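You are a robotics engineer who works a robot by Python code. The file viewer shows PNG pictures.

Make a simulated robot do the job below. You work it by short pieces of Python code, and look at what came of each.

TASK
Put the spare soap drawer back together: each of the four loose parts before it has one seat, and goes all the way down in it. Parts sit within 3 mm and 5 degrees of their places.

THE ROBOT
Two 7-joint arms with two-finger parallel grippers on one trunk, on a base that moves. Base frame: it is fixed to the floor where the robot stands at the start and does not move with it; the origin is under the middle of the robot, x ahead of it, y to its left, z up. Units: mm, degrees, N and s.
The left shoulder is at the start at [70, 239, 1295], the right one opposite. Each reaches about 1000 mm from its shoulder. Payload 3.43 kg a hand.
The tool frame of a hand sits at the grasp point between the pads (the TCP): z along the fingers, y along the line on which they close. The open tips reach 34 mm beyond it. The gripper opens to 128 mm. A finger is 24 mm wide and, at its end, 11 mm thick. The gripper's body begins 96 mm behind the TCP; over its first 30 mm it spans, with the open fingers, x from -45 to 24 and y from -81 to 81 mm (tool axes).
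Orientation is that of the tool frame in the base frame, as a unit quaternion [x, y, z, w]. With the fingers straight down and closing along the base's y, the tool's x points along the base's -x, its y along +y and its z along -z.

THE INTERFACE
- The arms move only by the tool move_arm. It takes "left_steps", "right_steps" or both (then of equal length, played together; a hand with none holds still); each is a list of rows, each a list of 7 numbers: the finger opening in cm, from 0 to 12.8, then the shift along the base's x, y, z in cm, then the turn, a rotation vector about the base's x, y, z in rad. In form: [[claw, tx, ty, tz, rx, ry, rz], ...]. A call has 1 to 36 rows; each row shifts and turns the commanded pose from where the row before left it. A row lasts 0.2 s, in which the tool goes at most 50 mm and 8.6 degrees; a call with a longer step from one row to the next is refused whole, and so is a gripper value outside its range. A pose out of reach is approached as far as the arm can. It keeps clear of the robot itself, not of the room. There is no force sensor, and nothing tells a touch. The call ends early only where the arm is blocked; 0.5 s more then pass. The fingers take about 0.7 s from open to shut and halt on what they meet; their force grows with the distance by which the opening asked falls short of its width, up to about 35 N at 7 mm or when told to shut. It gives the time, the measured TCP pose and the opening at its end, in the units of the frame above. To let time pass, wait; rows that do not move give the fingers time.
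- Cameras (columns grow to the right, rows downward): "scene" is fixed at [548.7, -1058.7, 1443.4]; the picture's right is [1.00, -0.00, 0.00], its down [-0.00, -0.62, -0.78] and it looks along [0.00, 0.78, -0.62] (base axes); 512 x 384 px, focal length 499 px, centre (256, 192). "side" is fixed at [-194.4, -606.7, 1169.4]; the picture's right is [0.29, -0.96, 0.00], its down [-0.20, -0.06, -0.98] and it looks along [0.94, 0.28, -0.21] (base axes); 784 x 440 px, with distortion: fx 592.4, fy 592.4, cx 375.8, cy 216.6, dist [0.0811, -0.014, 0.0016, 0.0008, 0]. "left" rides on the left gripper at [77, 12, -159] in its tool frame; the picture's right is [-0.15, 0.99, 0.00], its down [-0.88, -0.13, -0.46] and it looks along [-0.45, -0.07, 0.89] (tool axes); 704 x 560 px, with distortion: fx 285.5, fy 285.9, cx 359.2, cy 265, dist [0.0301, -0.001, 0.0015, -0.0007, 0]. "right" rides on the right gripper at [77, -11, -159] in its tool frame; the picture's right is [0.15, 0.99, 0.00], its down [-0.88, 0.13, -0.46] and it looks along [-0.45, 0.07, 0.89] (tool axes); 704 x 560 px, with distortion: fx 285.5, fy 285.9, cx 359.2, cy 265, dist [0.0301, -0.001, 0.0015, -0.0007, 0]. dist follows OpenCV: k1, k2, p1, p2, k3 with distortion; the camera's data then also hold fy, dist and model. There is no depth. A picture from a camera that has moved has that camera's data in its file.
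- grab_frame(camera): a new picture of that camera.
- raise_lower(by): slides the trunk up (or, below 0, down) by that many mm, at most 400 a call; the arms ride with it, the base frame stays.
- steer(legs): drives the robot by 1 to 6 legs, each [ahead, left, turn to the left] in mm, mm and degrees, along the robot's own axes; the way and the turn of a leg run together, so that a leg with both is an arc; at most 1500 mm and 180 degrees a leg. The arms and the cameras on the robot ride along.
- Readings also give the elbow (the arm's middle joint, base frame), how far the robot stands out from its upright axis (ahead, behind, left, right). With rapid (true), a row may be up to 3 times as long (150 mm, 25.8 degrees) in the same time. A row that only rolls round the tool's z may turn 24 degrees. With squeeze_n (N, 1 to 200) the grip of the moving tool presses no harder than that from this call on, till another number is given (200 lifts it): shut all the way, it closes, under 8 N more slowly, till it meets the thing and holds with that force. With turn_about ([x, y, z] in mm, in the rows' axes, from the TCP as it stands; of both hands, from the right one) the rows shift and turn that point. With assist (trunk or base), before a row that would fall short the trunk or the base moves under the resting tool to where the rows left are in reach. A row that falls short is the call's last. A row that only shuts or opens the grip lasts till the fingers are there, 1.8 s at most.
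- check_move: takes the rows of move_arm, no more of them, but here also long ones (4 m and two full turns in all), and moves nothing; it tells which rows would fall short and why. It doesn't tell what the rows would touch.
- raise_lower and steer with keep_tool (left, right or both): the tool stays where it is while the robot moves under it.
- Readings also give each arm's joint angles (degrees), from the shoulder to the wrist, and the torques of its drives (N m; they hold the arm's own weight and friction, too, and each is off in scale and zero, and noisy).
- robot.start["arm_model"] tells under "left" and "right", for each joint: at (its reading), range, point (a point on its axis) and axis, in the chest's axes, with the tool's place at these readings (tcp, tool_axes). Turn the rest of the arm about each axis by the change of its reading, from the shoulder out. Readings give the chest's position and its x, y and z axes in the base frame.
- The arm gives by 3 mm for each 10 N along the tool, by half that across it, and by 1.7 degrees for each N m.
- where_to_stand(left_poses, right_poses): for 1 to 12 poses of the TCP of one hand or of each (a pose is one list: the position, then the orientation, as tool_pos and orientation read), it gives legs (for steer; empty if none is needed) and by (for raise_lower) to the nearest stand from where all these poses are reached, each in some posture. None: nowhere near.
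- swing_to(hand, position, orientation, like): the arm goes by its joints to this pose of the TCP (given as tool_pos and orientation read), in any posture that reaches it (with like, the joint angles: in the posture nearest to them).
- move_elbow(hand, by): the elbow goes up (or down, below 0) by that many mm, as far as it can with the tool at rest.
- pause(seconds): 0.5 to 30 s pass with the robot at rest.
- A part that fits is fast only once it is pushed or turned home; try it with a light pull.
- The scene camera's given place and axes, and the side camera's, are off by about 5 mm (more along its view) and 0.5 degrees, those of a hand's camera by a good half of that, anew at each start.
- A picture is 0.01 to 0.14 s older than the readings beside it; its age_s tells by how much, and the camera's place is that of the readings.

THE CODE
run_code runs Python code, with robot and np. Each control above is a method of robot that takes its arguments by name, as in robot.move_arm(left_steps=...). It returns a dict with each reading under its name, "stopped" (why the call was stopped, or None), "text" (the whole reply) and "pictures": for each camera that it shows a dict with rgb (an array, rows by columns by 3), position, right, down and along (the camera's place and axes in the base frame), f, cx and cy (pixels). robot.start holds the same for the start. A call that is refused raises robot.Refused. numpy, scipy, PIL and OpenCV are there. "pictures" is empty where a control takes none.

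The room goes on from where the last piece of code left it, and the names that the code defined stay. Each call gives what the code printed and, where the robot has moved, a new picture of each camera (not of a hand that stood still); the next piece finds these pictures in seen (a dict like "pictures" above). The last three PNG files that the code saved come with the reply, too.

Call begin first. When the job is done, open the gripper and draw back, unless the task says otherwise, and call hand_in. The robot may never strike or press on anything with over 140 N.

Request:
begin()

```text
The code runs in /workdir/runs/start0.
clock: 0.0
left_tool_pos: [584.5, -17.1, 1139.9]
left_orientation: [0.0, 1.0, 0.001, -0.001]
left_finger_gap: 128.0
left_joint angles: [98.0, 13.9, -88.3, 93.3, -82.1, 93.1, -100.3]
left_joint torques: [23.77, 0.55, 9.41, 0.34, -0.68, -0.9, 0.23]
left_elbow: [492.2, 313.5, 1355.9]
right_tool_pos: [325.7, -506.0, 1138.4]
right_orientation: [0.0, 1.0, 0.001, -0.001]
right_finger_gap: 127.9
right_joint angles: [43.5, 105.9, -37.2, 132.9, -76.7, 87.5, -147.8]
right_joint torques: [2.88, 14.9, 7.84, -0.7, 0.03, 0.12, 0.2]
right_elbow: [19.2, -658.8, 1385.0]
trunk travel left (down, up): [-775.0, 165.0]
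robot x, y, heading: [-0.2, 2.1, -0.0]
stands out: [630.0, 299.0, 371.0, 741.0]
chest position: [3.6, -2.5, 1294.1]
chest axes: [[1.0, 0.0, -0.0031], [0.0, 1.0, 0.0019], [0.0031, -0.0019, 1.0]]
at 0 s; pictures: scene, right, left, side
```

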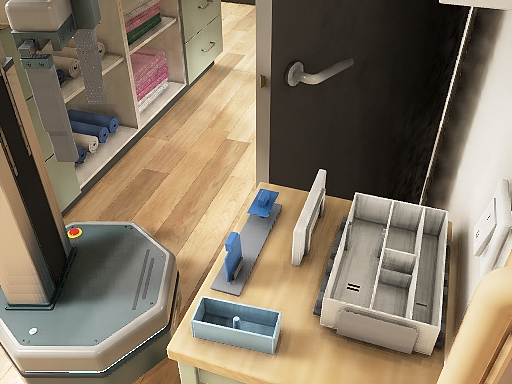

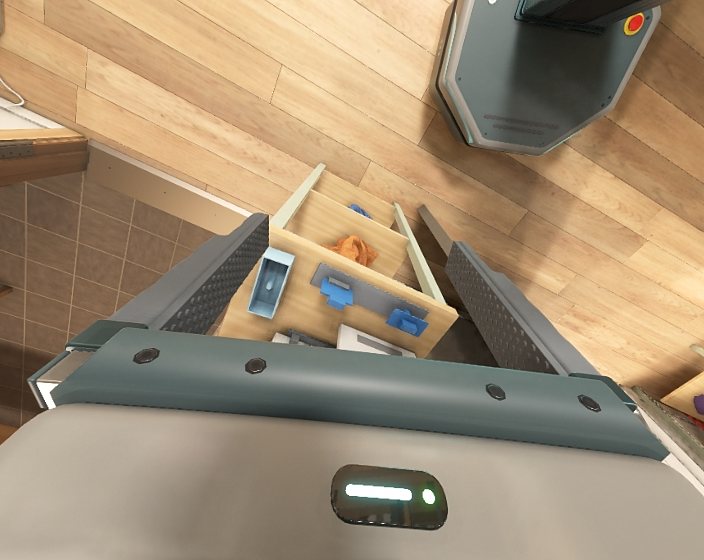

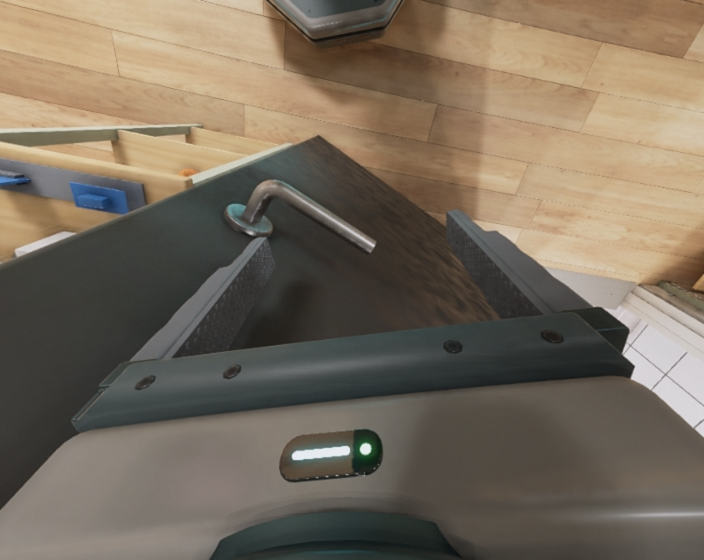

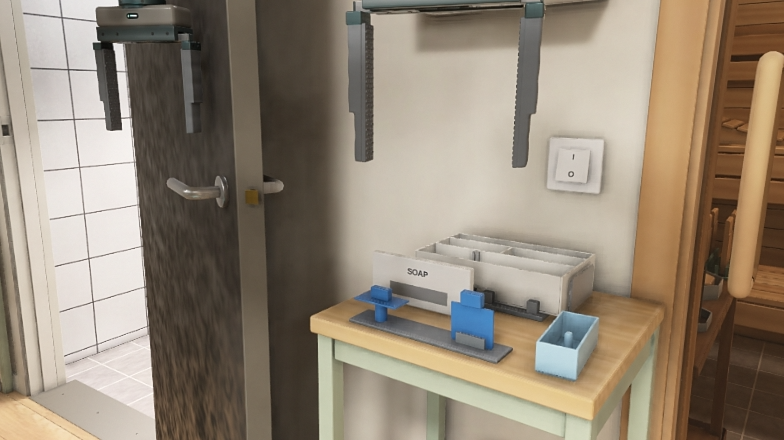

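```python
import cv2, json
from PIL import Image
S=robot.start
print([k for k in S])
for k,p in S['pictures'].items():
    print(k,{a:(np.round(b,4).tolist() if not isinstance(b,str) else b) for a,b in p.items() if a!='rgb'})
print(S['arm_model'])
def crop(p,box,s,name):
    im=Image.fromarray(p['rgb']).crop(box)
    im=im.resize((int(im.width*s),int(im.height*s)),Image.BICUBIC); im.save(name)
crop(S['pictures']['scene'],(160,150,470,384),4,'a.png')
crop(S['pictures']['side'],(300,210,680,420),4,'b.png')
crop(S['pictures']['right'],(210,220,470,370),5,'c.png')
```

```text
['stopped', 'text', 'clock', 'left_tool_pos', 'left_orientation', 'left_finger_gap', 'left_joint angles', 'left_joint torques', 'left_elbow', 'right_tool_pos', 'right_orientation', 'right_finger_gap', 'right_joint angles', 'right_joint torques', 'right_elbow', 'trunk travel left (down, up)', 'robot x, y, heading', 'stands out', 'chest position', 'chest axes', 'pictures', 'arm_model']
scene {'position': [548.7, -1058.7, 1443.4], 'right': [1.0, -0.0029, 0.0], 'down': [-0.0018, -0.6204, -0.7843], 'along': [0.0023, 0.7842, -0.6204], 'f': 498.7, 'cx': 256.0, 'cy': 192.0, 'age_s': 0.043}
right {'position': [250.2, -517.0, 1297.2], 'right': [-0.1474, 0.989, 0.0006], 'down': [0.8816, 0.1312, 0.4533], 'along': [0.4483, 0.0674, -0.8914], 'f': 285.5, 'cx': 359.2, 'cy': 265.0, 'fy': 285.9, 'dist': [0.0301, -0.001, 0.0015, -0.0007, 0.0], 'model': 'radial', 'age_s': 0.039}
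left {'position': [507.3, -4.7, 1299.9], 'right': [0.1471, 0.9891, 0.002], 'down': [0.8805, -0.1319, 0.4553], 'along': [0.4506, -0.0652, -0.8903], 'f': 285.5, 'cx': 359.2, 'cy': 265.0, 'fy': 285.9, 'dist': [0.0301, -0.001, 0.0015, -0.0007, 0.0], 'model': 'radial', 'age_s': 0.033}
side {'position': [-194.4, -606.7, 1169.4], 'right': [0.2864, -0.9581, 0.0], 'down': [-0.2033, -0.0608, -0.9772], 'along': [0.9363, 0.2799, -0.2122], 'f': 592.4, 'cx': 375.8, 'cy': 216.6, 'fy': 592.4, 'dist': [0.0811, -0.014, 0.0016, 0.0008, 0.0], 'model': 'radial', 'age_s': 0.042}
{'left': {'at': [98.02, 13.94, -88.32, 93.33, -82.12, 93.06, -100.28], 'range': [[-66.0, 170.0], [-23.0, 147.0], [-147.0, 147.0], [2.0, 144.0], [-164.0, 164.0], [-115.0, 115.0], [-172.0, 172.0]], 'point': [[66.0, 165.8, 0.2], [66.0, 241.9, 0.1], [189.5, 272.9, 17.8], [485.2, 313.6, 61.3], [536.1, 213.8, 72.1], [576.8, -11.1, 85.2], [577.1, -11.2, 30.2]], 'axis': [[0.0, -1.0, 0.0019], [-0.1425, 0.0019, 0.9898], [-0.9606, -0.2412, -0.1379], [0.1495, -0.0304, -0.9883], [-0.1779, 0.9824, -0.0572], [0.9839, 0.1784, 0.0045], [-0.0051, 0.0029, 1.0]], 'slides': [False, False, False, False, False, False, False], 'tcp': [578.1, -11.7, -150.8], 'tool_axes': [[-1.0, 0.0, -0.0051], [0.0, 1.0, -0.0029], [0.0051, -0.0029, -1.0]]}, 'right': {'at': [43.54, 105.92, -37.25, 132.88, -76.69, 87.49, -147.77], 'range': [[-66.0, 170.0], [-23.0, 147.0], [-147.0, 147.0], [2.0, 144.0], [-164.0, 164.0], [-115.0, 115.0], [-172.0, 172.0]], 'point': [[66.0, -160.8, 0.9], [66.0, -236.9, 1.0], [41.7, -360.5, 26.7], [16.7, -654.2, 91.0], [125.0, -623.5, 94.2], [318.5, -501.5, 84.8], [318.7, -501.7, 29.8]], 'axis': [[0.0, -1.0, 0.0019], [-0.7227, -0.0013, -0.6911], [-0.1895, -0.9613, 0.2001], [-0.0916, 0.2202, 0.9711], [0.8454, 0.5326, -0.041], [-0.5332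, 0.8459, -0.0051], [0.005, -0.0029, -1.0]], 'slides': [False, False, False, False, False, False, False], 'tcp': [319.7, -502.2, -151.2], 'tool_axes': [[-1.0, 0.0001, -0.005], [0.0001, 1.0, -0.0029], [0.005, -0.0029, -1.0]]}}
at 0 s; pictures: a.png, b.png, c.png
```

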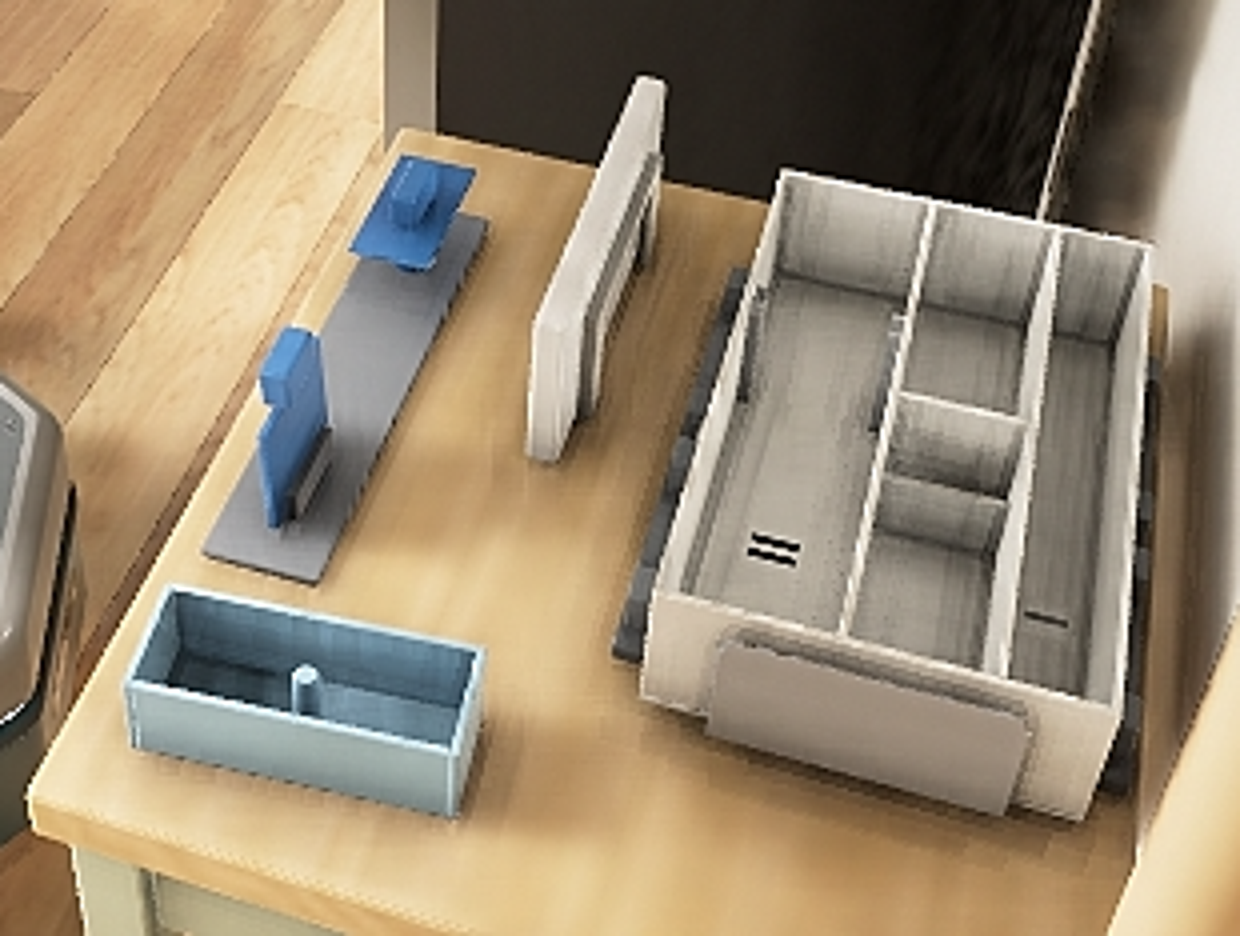

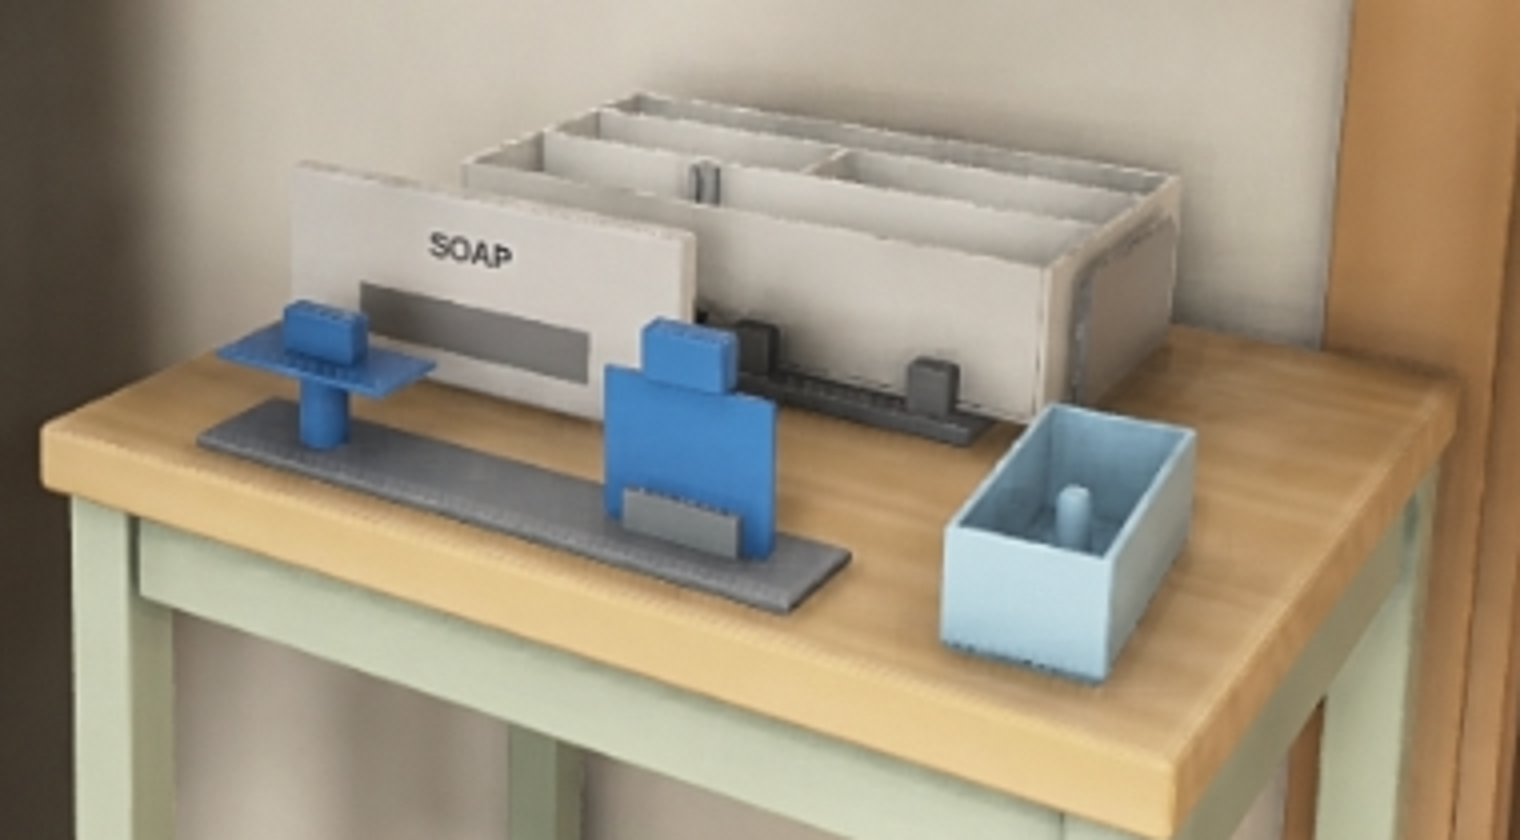

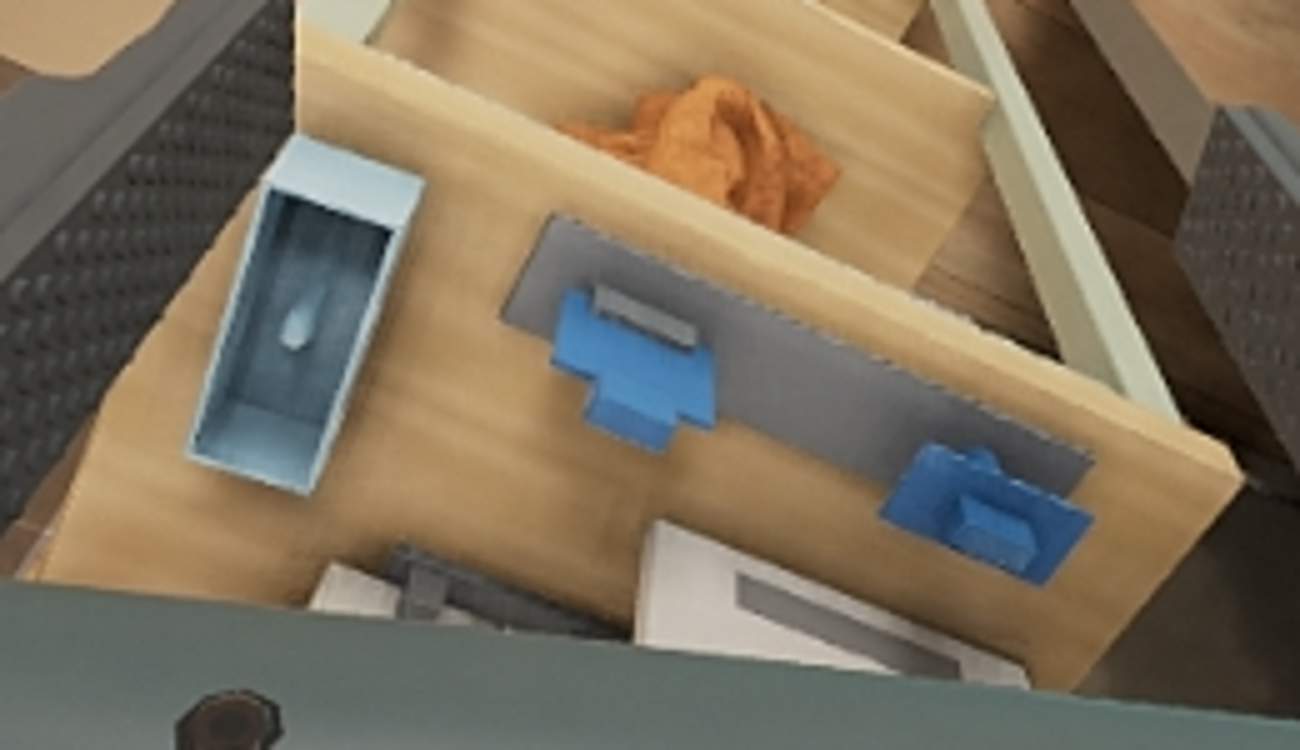

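```python
from scipy.spatial.transform import Rotation as Rot
np.set_printoptions(precision=2,suppress=True)
def KD(p):
    K=np.array([[p['f'],0,p['cx']],[0,p.get('fy',p['f']),p['cy']],[0,0,1.]])
    return K,np.array(p.get('dist',[0,0,0,0,0]),float)
def RM(p):
    R=np.array([p['right'],p['down'],p['along']],float)
    u,s,vt=np.linalg.svd(R); return u@vt
def ray(p,uv):
    K,D=KD(p)
    n=cv2.undistortPoints(np.array([[uv]],float),K,D)[0,0]
    d=RM(p).T@np.array([n[0],n[1],1]); return np.array(p['position'],float),d/np.linalg.norm(d)
def proj(p,X):
    K,D=KD(p); X=np.atleast_2d(np.array(X,float))
    c=(X-np.array(p['position']))@RM(p).T
    return cv2.projectPoints(c,np.zeros(3),np.zeros(3),K,D)[0][:,0]
def onz(p,uv,z):
    o,d=ray(p,uv); return o+d*(z-o[2])/d[2]
def tri(*obs):
    A=np.zeros((3,3));b=np.zeros(3);rs=[ray(p,uv) for p,uv in obs]
    for o,d in rs:
        M=np.eye(3)-np.outer(d,d);A+=M;b+=M@o
    X=np.linalg.solve(A,b)
    return X,np.array([np.linalg.norm(np.cross(X-o,d)) for o,d in rs])
P0=S['pictures']
sc=lambda x,y:(P0['scene'],(160+x/4-.5,150+y/4-.5))
sd=lambda x,y:(P0['side'],(300+x/4-.5,210+y/4-.5))
rg=lambda x,y:(P0['right'],(210+x/5-.5,220+y/5-.5))
for n,o in dict(
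 tubA=[sc(128,685),sd(1110,558),rg(265,185)],tubB=[sc(172,590),sd(948,528),rg(402,228)],tubC=[sc(485,650),sd(1052,405),rg(310,492)],tubD=[sc(455,755),sd(1195,432),rg(188,457)],
 tubbot=[sc(130,748),sd(1103,682),rg(300,135)],
 post=[sc(305,670),sd(1073,490),rg(292,340)],
 tabc=[sc(30,797),sd(1172,765)], tabc2=[sc(402,128),sd(42,430),rg(1245,478)],
 dr1=[sc(652,593),sd(1045,268)],dr2=[sc(783,170),sd(465,160)],dr3=[sc(1152,243),sd(638,93)],dr4=[sc(1120,707),sd(1180,177)],
 pan1=[sc(535,322),sd(685,238)],pan2=[sc(640,76),sd(295,165)],
 divtop=[sc(290,350),sd(690,328),rg(628,425)],captop=[sc(415,178),sd(325,310),rg(990,540)]).items():
    print(n,*tri(*o))
```

```text
tubA [ 462.76 -639.99  887.28] [2.64 3.52 1.22]
tubB [ 473.69 -597.2   885.09] [2.55 3.16 0.73]
tubC [ 583.58 -625.29  885.59] [3.37 4.27 1.05]
tubD [ 572.68 -667.49  885.96] [2.9  4.52 2.04]
tubbot [ 460.67 -639.54  851.4 ] [2.67 3.96 1.71]
post [ 521.92 -631.69  882.87] [3.54 4.12 1.13]
tabc [ 426.5  -656.58  847.28] [3. 3.]
tabc2 [ 557.65 -277.94  846.5 ] [4.57 5.08 2.05]
dr1 [ 638.79 -623.37  914.25] [2.7 2.7]
dr2 [ 718.42 -399.17  915.55] [4.5 4.5]
dr3 [ 860.47 -447.08  914.32] [5.36 5.36]
dr4 [ 781.46 -672.62  914.22] [5. 5.]
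pan1 [ 606.34 -503.12  924.89] [4.16 4.16]
pan2 [ 662.92 -343.51  924.19] [4.91 4.91]
divtop [ 513.32 -516.71  923.94] [3.89 4.02 0.98]
captop [ 561.46 -385.    900.28] [4.83 3.59 2.35]
at 0 s; pictures: none, as the robot has not moved
```

```python
th=np.radians(-19.4); U=np.array([np.cos(th),np.sin(th),0]);V=np.array([-np.sin(th),np.cos(th),0]);Z=np.array([0,0,1.])
T=np.array([U,V,Z])
def uv(X): return T@np.array(X,float)
def xy(q): return T.T@np.array(q,float)
s0,d0=P0['scene'],P0['side']
for n,o in dict(latch=[(s0,(263,82)),(d0,(252,197))],hend=[(s0,(352,63)),(d0,(282,186))],sw=[(s0,(487,222)),(d0,(572,165))],
 tabc3=[sc(1165,288),(d0,(450,262))],).items():
    X,e=tri(*o);print(n,X,uv(X),e)
for n,X in dict(tubA=[462.76,-639.99,887],tubC=[583.58,-625.29,885.59],tabc=[426.5,-656.58,847],tabc2=[557.65,-277.94,846.5],dr1=[638.79,-623.37,914.25],dr3=[860.47,-447.08,914.32],pan1=[606.34,-503.12,924.89],pan2=[662.92,-343.51,924.19],div=[513.32,-516.71,923.94],cap=[561.46,-385,900]).items(): print(n,uv(X))
print('table far corner',uv(onz(d0,(665,306),847)), uv(onz(s0,(451,222),847)))
for px in [(440,30),(455,60),(420,200),(470,10)]:
    o,d=ray(s0,px); o=uv(o); d=uv(d); print(px,o+d*(-55-o[1])/d[1])
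def Rtool(yaw,tilt=0):
    # yaw (deg) about z in table frame; yaw 0: tool x=-U, y=+V ; tilt about tool y
    R0=np.array([-U,V,-Z]).T
    return Rot.from_euler('z',yaw,degrees=True).as_matrix()@R0@Rot.from_euler('y',tilt,degrees=True).as_matrix()
def pose(q,yaw,tilt=0): return list(xy(q))+list(Rot.from_matrix(Rtool(yaw,tilt)).as_quat())
print(robot.where_to_stand(right_poses=[pose([880,-380,930],90),pose([900,-250,950],0),pose([880,-380,1050],90),pose([700,-450,880],0),pose([660,-180,880],0)]))
```

```text
latch [ 564.68 -191.22 1018.  ] [ 596.13    7.2  1018.  ] [3.61 3.61]
hend [ 739.26 -148.4  1019.52] [ 746.58  105.58 1019.52] [19.51 19.51]
sw [ 817.7  -630.68 1051.3 ] [ 980.76 -323.26 1051.3 ] [6.65 6.65]
tabc3 [ 886.06 -422.66  856.67] [ 976.14 -104.35  856.67] [13.96 13.96]
tubA [ 649.07 -449.94  887.  ]
tubC [ 758.14 -395.95  885.59]
tabc [ 620.37 -477.63  847.  ]
tabc2 [618.31 -76.93 846.5 ]
dr1 [ 809.58 -375.8   914.25]
dr3 [ 960.12 -135.88  914.32]
pan1 [ 739.03 -273.15  924.89]
pan2 [ 739.38 -103.81  924.19]
div [ 655.81 -316.87  923.94]
cap [ 657.46 -176.65  900.  ]
table far corner [ 964.8 -483.   847. ] [979.21 -71.21 847.  ]
(440, 30) [ 886.3   -55.   1178.86]
(455, 60) [ 916.89  -55.   1137.36]
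(420, 200) [919.48 -55.   869.3 ]
(470, 10) [ 919.4   -55.   1211.18]
{'stopped': None, 'text': 'legs: [[150.0, -75.0, 0.0]]\nby: 0.0', 'legs': [[150.0, -75.0, 0.0]], 'by': 0.0, 'pictures': {}}
at 0 s; pictures: scene, side
```

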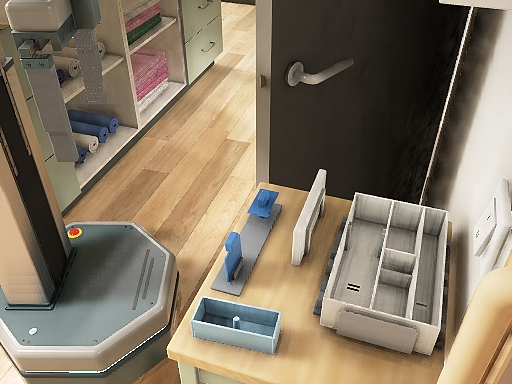

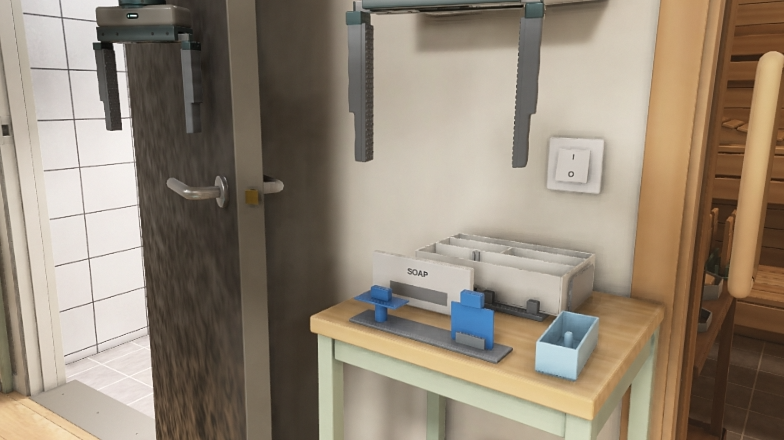

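```python
last=S
def upd(r):
    global last
    if 'right_tool_pos' in r: last=r
    return r
def cur(h='right'):
    return np.array(last[h+'_tool_pos'],float),Rot.from_quat(last[h+'_orientation']).as_matrix()
claw={'left':12.8,'right':12.8}
def rows_to(h,X,R=None,c=None,step=30,astep=6,frm=None):
    p,R0=frm if frm is not None else cur(h)
    d=np.array(X,float)-p
    rv=np.zeros(3) if R is None else Rot.from_matrix(R@R0.T).as_rotvec()
    n=int(max(1,np.ceil(np.linalg.norm(d)/step),np.ceil(np.degrees(np.linalg.norm(rv))/astep)))
    c=claw[h] if c is None else c
    return [[c,*(d/n/10),*(rv/n)] for _ in range(n)]
def rep(h='right'):
    p,R=cur(h); Rt=T@R
    e=Rot.from_matrix(R@Rtool(0).T); 
    print(h,'uvz',uv(p),'rv(uvz)',T@np.degrees(e.as_rotvec()),'gap',last[h+'_finger_gap'],'stopped',last['stopped'],'t',last['clock'])
    print('   j',last[h+'_joint angles'],'tq',last[h+'_joint torques'],'elb',uv(last[h+'_elbow']))
def play(h,rows,**k):
    for i in range(0,len(rows),36):
        r=upd(robot.move_arm(**{h+'_steps':[[float(x) for x in w] for w in rows[i:i+36]]},**k))
        claw[h]=rows[min(i+35,len(rows)-1)][0]
        if r['stopped']: print('STOP',r['stopped']); break
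    return r
def go(q,R=None,c=None,h='right',step=30,astep=6,quiet=False,**k):
    r=play(h,rows_to(h,xy(q),R,c,step,astep),**k)
    if not quiet: rep(h)
    return r
rows=rows_to('left',[330,230,1150])
print(robot.check_move(left_steps=rows)['text'])
r=play('left',rows); rep('left'); print(r['text'])
```

```text
left hand would fall short: row 11, 12 (row 11: joint 4 at its end (1 is at the shoulder); short by 20.0 mm and 0.0 degrees; the last pose is in reach with the trunk moved by -100.0 mm; with assist the robot looks for a place from which the rows are in reach)
left uvz [ 278.33  309.1  1150.5 ] rv(uvz) [ 0.09  0.13 19.4 ] gap 128.0 stopped None t 3.6
   j [101.7, 48.2, -83.4, 144.3, -73.0, 92.5, -83.1] tq [15.0, -1.49, 6.83, -0.68, -0.61, -0.98, 0.25] elb [ 172.43  629.09 1361.5 ]
clock: 3.6
left_tool_pos: [365.2, 199.1, 1150.5]
left_orientation: [0.0, 1.0, 0.001, -0.001]
left_finger_gap: 128.0
left_joint angles: [101.7, 48.2, -83.4, 144.3, -73.0, 92.5, -83.1]
left_joint torques: [15.0, -1.49, 6.83, -0.68, -0.61, -0.98, 0.25]
left_elbow: [371.6, 536.1, 1361.5]
left hand out of reach, approached as far as the arm can: row 11 (row 11: joint 4 at its end (1 is at the shoulder); short by 18.0 mm and 0.0 degrees)
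right_tool_pos: [326.0, -505.9, 1138.3]
right_orientation: [0.0, 1.0, 0.001, -0.001]
right_finger_gap: 127.9
right_joint angles: [43.4, 105.8, -37.5, 132.6, -76.8, 87.4, -148.0]
right_joint torques: [3.3, 15.61, 7.83, -0.82, 0.08, 0.09, 0.14]
right_elbow: [20.6, -656.2, 1382.3]
left joints allow a turn about the tool's z of: [90.0, -260.0]
trunk travel left (down, up): [-775.0, 165.0]
robot x, y, heading: [-0.2, 2.1, -0.0]
stands out: [456.0, 299.0, 609.0, 739.0]
chest position: [2.2, -1.8, 1294.8]
chest axes: [[1.0, 0.0, -0.0023], [0.0, 1.0, 0.0009], [0.0023, -0.0009, 1.0]]
at 4 s; pictures: scene, left, side
```

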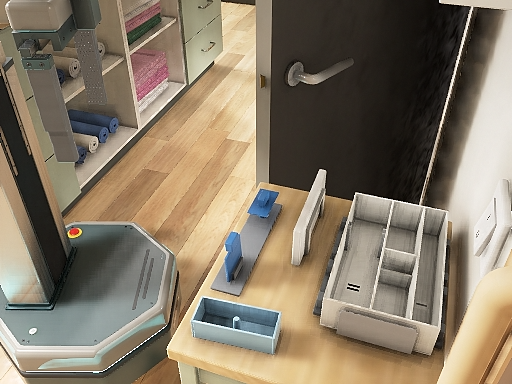

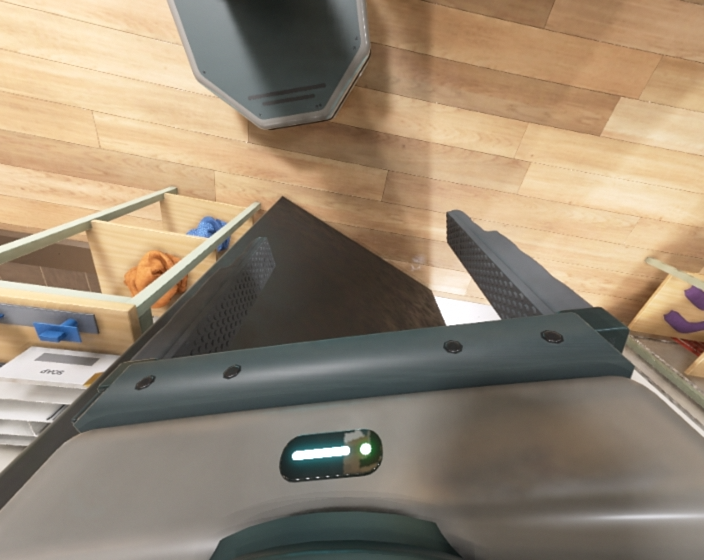

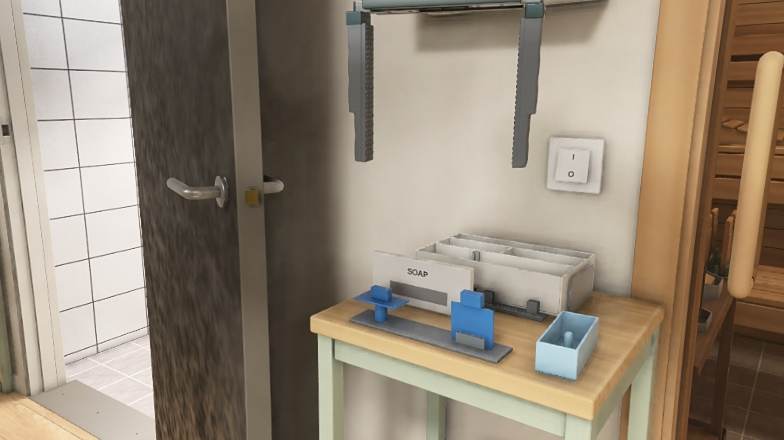

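```python
pl=seen['left']
print('door bottom',uv(onz(pl,(283,197),10)),uv(onz(pl,(440,315),10)),'base front',uv(onz(pl,(268,128),150)),uv(onz(pl,(330,120),150)))
r=upd(robot.steer(legs=[[160,-90,0]])); print(r['text'])
go([700,-400,1120],Rtool(0))
```

```text
door bottom [576.64  18.46  10.  ] [1072.92  927.13   10.  ] base front [295.35 -21.65 150.  ] [225.91 195.39 150.  ]
clock: 6.0
left_tool_pos: [526.1, 109.3, 1149.4]
left_orientation: [-0.001, 1.0, 0.001, 0.0]
left_finger_gap: 128.0
left_joint angles: [101.7, 48.2, -83.4, 144.4, -73.0, 92.5, -83.0]
left_joint torques: [14.03, -2.66, 6.23, -1.14, -0.75, -0.92, 0.18]
left_elbow: [530.6, 446.7, 1362.6]
right_tool_pos: [487.7, -596.0, 1139.2]
right_orientation: [0.0, 1.0, 0.001, -0.001]
right_finger_gap: 127.9
right_joint angles: [43.4, 105.8, -37.5, 132.6, -76.8, 87.3, -148.0]
right_joint torques: [2.72, 14.79, 7.79, -0.94, -0.07, 0.19, 0.17]
right_elbow: [183.9, -748.3, 1384.9]
trunk travel left (down, up): [-776.0, 164.0]
robot x, y, heading: [161.2, -87.1, -0.1]
stands out: [455.0, 299.0, 609.0, 739.0]
chest position: [164.4, -91.1, 1294.3]
chest axes: [[1.0, 0.001, -0.0017], [-0.001, 1.0, 0.0006], [0.0017, -0.0006, 1.0]]
right uvz [ 699.37 -399.69 1121.5 ] rv(uvz) [-0.13  0.09  0.06] gap 127.9 stopped None t 8.1
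   j [39.8, 99.3, -34.5, 126.8, -80.9, 90.3, -129.4] tq [6.22, 15.74, 8.66, 0.45, 0.09, 0.21, 0.22] elb [ 460.03 -640.67 1351.2 ]
at 8 s; pictures: scene, right, left, side
```

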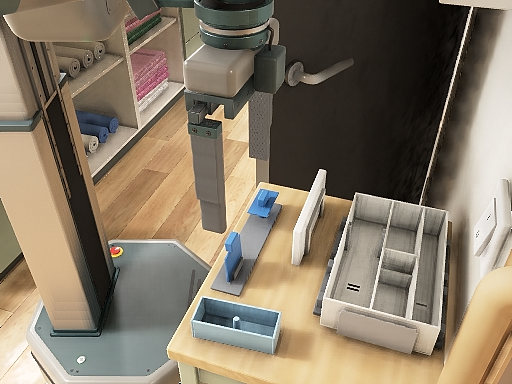

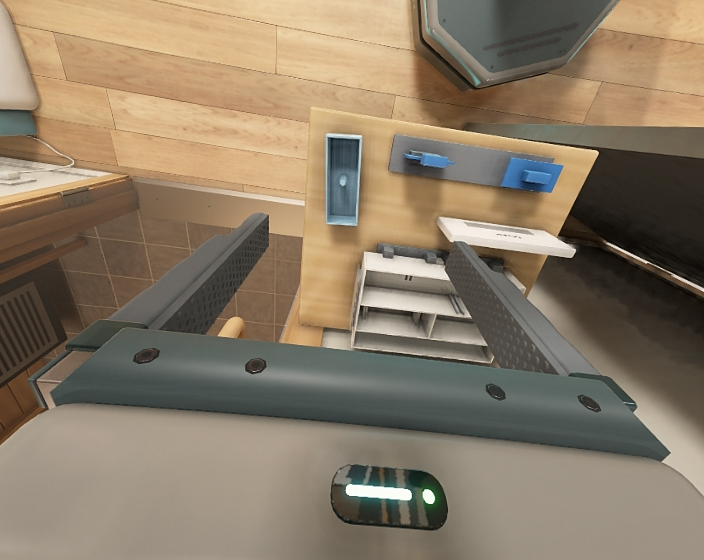

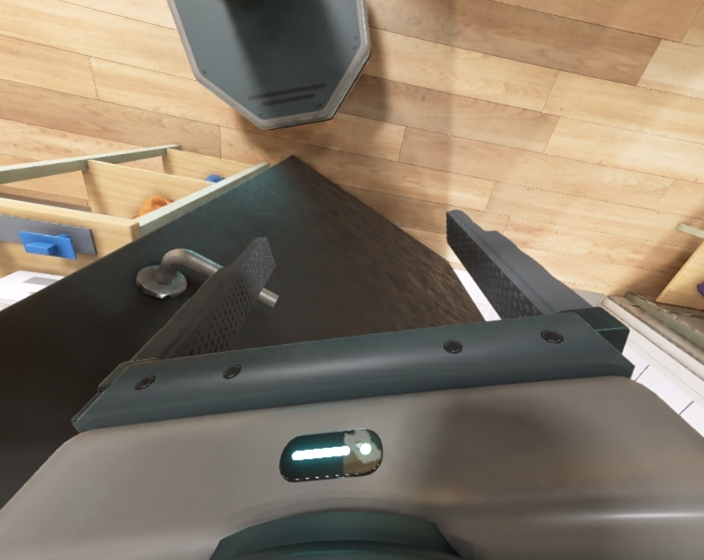

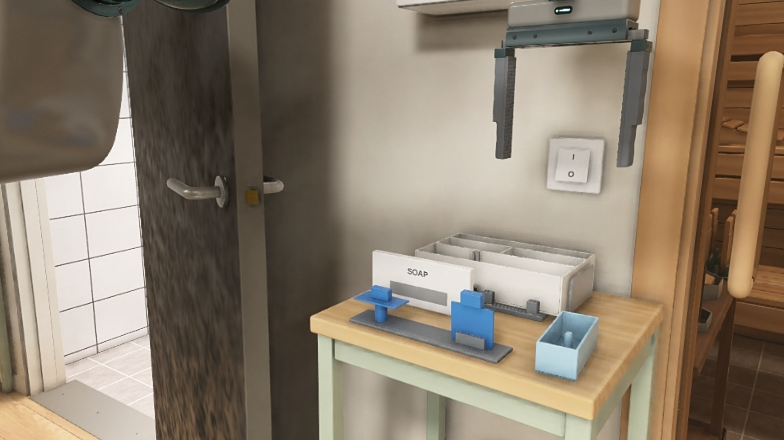

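```python
V1=dict(seen)
X,e=tri((s0,(440,2)),(d0,(397,6)));print(uv(X),e)
for px in [(397,6),(437,15),(505,8)]:
    o,d=ray(d0,px); o=uv(o); d=uv(d); print(px,o+d*(985-o[0])/d[0],o+d*(900-o[0])/d[0])
print(Rtool(0,40)[:,2]@U)
R=Rtool(0,-60); print(T@R)
print(robot.check_move(right_steps=rows_to('right',xy([740,-330,1180]),R))['text'])
```

```text
[ 865.3   -81.19 1262.38] [37.32 37.32]
(397, 6) [ 985.     18.21 1316.22] [ 900.    -39.38 1303.32]
(437, 15) [ 985.    -67.93 1294.59] [ 900.   -117.94 1283.58]
(505, 8) [ 985.   -196.86 1296.07] [ 900.   -235.54 1284.94]
-0.6427876096865394
[[-0.5  -0.    0.87]
 [ 0.    1.   -0.  ]
 [-0.87  0.   -0.5 ]]
right hand would fall short: row 6, 7, 8, 9, 10, 11 (row 6: joint 4 at its end (1 is at the shoulder); short by 6.0 mm and 4.0 degrees; the last pose is in reach with the trunk moved by -250.0 mm; with assist the robot looks for a place from which the rows are in reach)
at 8 s; pictures: scene, side
```

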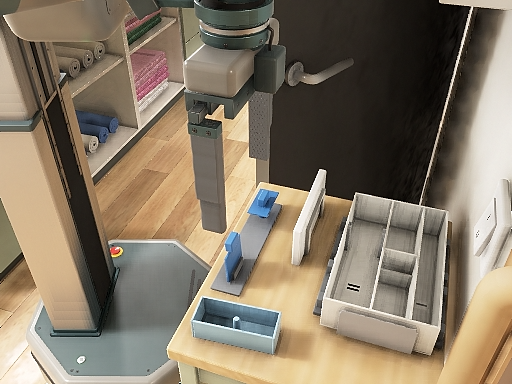

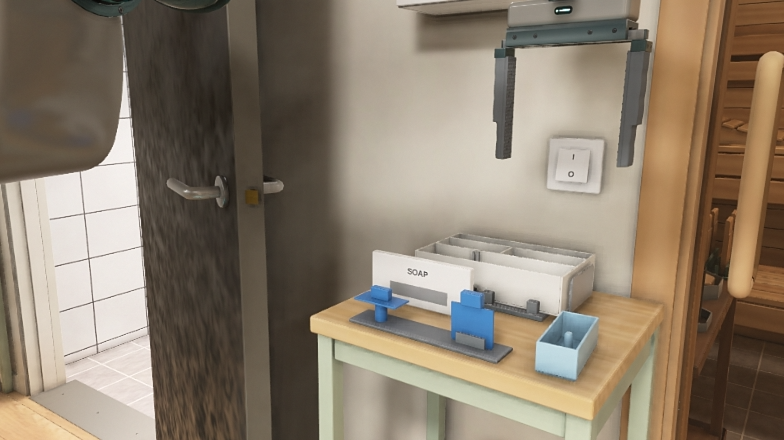

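```python
crop(P0['scene'],(412,0,512,40),10,'a.png')
crop(V1['side'],(380,0,680,70),5,'b.png')
crop(V1['right'],(300,100,600,380),4,'c.png')
for px in [(440,2),(470,5),(511,8)]:
    print(px,uv(onz(s0,px,1297)))
```

```text
(440, 2) [ 874.74 -322.34 1297.  ]
(470, 5) [ 900.69 -322.17 1297.  ]
(511, 8) [ 935.11 -318.79 1297.  ]
at 8 s; pictures: a.png, b.png, c.png
```

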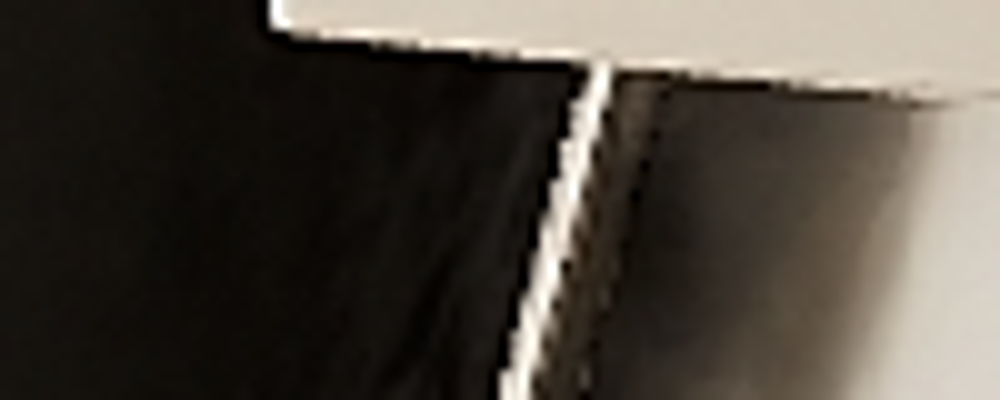

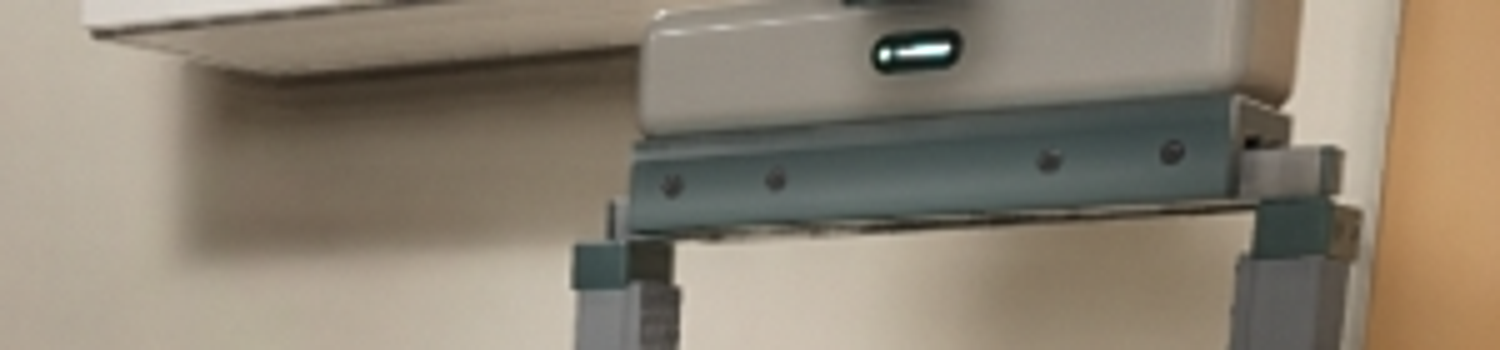

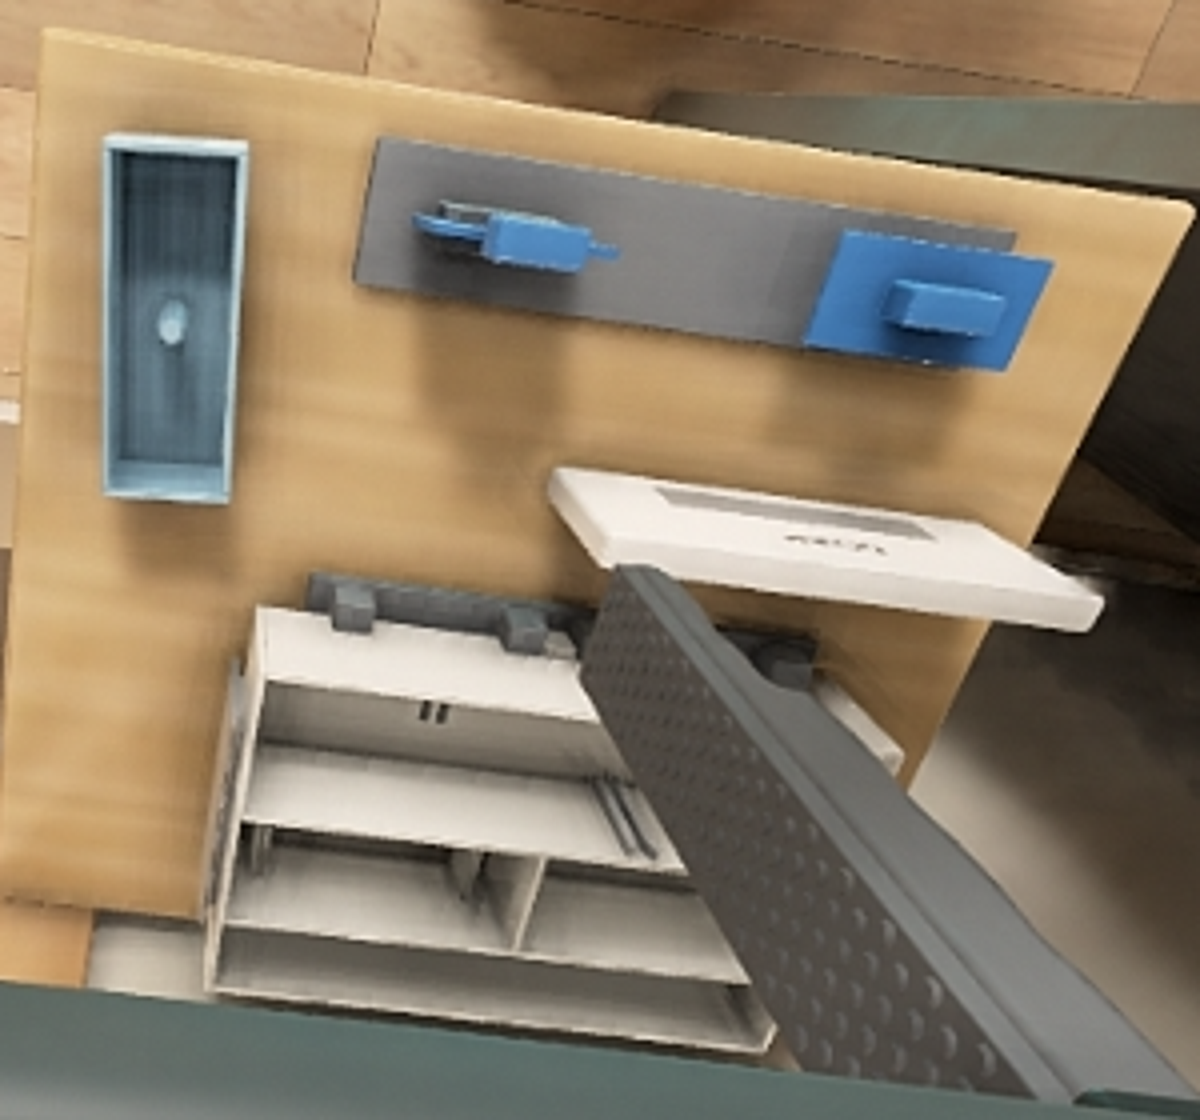

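```python
views={}
def snap(name,cam='right'):
    r=robot.grab_frame(camera=cam); p=r['pictures'][cam]; p['tool']=cur('right' if cam!='left' else 'left'); views[name]=p; return p
r=upd(robot.raise_lower(by=-120)); rep()
go([740,-380,1010],Rtool(0))
robot.pause(seconds=0.5)
p=snap('a1')
```

```text
right uvz [ 700.42 -399.96 1000.9 ] rv(uvz) [-0.13  0.09  0.06] gap 127.9 stopped None t 9.9
   j [38.6, 99.6, -33.1, 126.8, -80.6, 90.2, -129.4] tq [4.63, 17.13, 8.35, -0.56, -0.08, 0.06, 0.18] elb [ 455.12 -640.28 1232.9 ]
right uvz [ 739.39 -379.98 1009.4 ] rv(uvz) [-0.13  0.09  0.06] gap 127.9 stopped None t 11.5
   j [40.3, 86.8, -25.6, 121.2, -84.4, 103.9, -127.0] tq [8.23, 16.88, 7.94, 0.5, -0.08, 0.02, 0.15] elb [ 513.76 -619.84 1163.3 ]
at 12 s; pictures: scene, right, left, side
```

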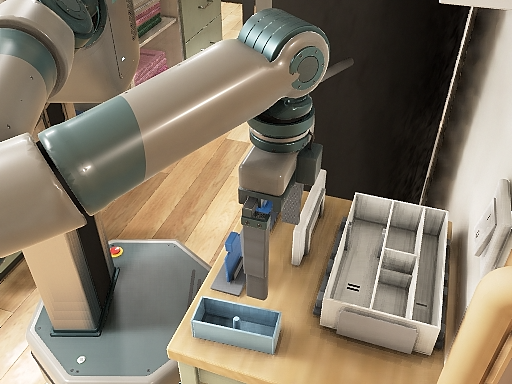

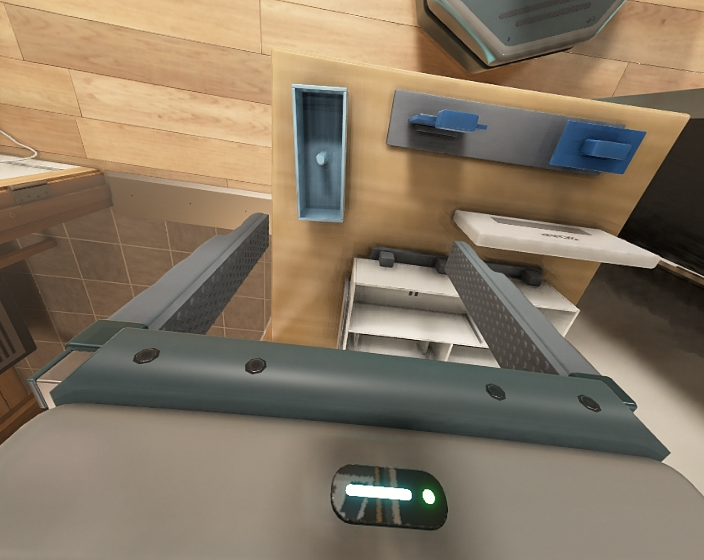

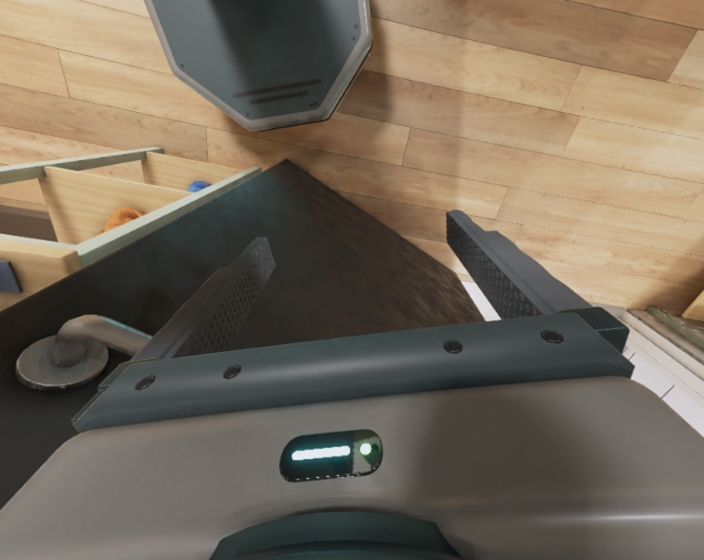

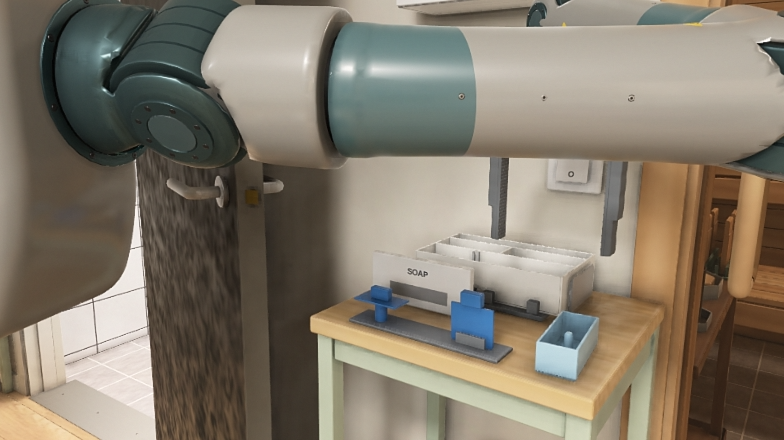

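```python
go([780,-400,990],Rtool(0),step=25)
go([885,-400,985],Rtool(0),step=20); robot.pause(seconds=0.5); snap('a2')
go([885,-300,985],Rtool(0),step=20); robot.pause(seconds=0.5); snap('a3')
crop(views['a2'],(250,80,600,380),4,'a.png')
crop(views['a3'],(180,80,560,380),4,'b.png')
```

```text
right uvz [ 779.31 -400.91  989.1 ] rv(uvz) [ 0.28 -0.3   0.06] gap 127.9 stopped None t 13.6
   j [38.7, 84.3, -26.7, 113.6, -89.5, 102.4, -134.0] tq [10.22, 16.9, 9.39, 1.34, 0.03, 0.16, 0.16] elb [ 525.59 -618.22 1151.2 ]
right uvz [ 884.48 -399.7   985.9 ] rv(uvz) [-0.23 -0.04 -0.41] gap 127.9 stopped None t 15.3
   j [64.4, 72.1, -48.3, 92.6, -97.4, 107.5, -143.6] tq [15.85, 9.78, 9.09, 2.47, -0.02, 0.08, 0.26] elb [ 603.92 -560.95 1129.3 ]
right uvz [ 886.91 -297.92  986.3 ] rv(uvz) [0.07 0.25 0.06] gap 127.9 stopped None t 17.3
   j [72.0, 64.5, -57.0, 96.8, -95.8, 107.3, -131.4] tq [18.09, 5.96, 9.37, 2.46, 0.12, 0.11, 0.19] elb [ 646.29 -519.31 1125.1 ]
at 18 s; pictures: scene, right, side, a.png, b.png
```

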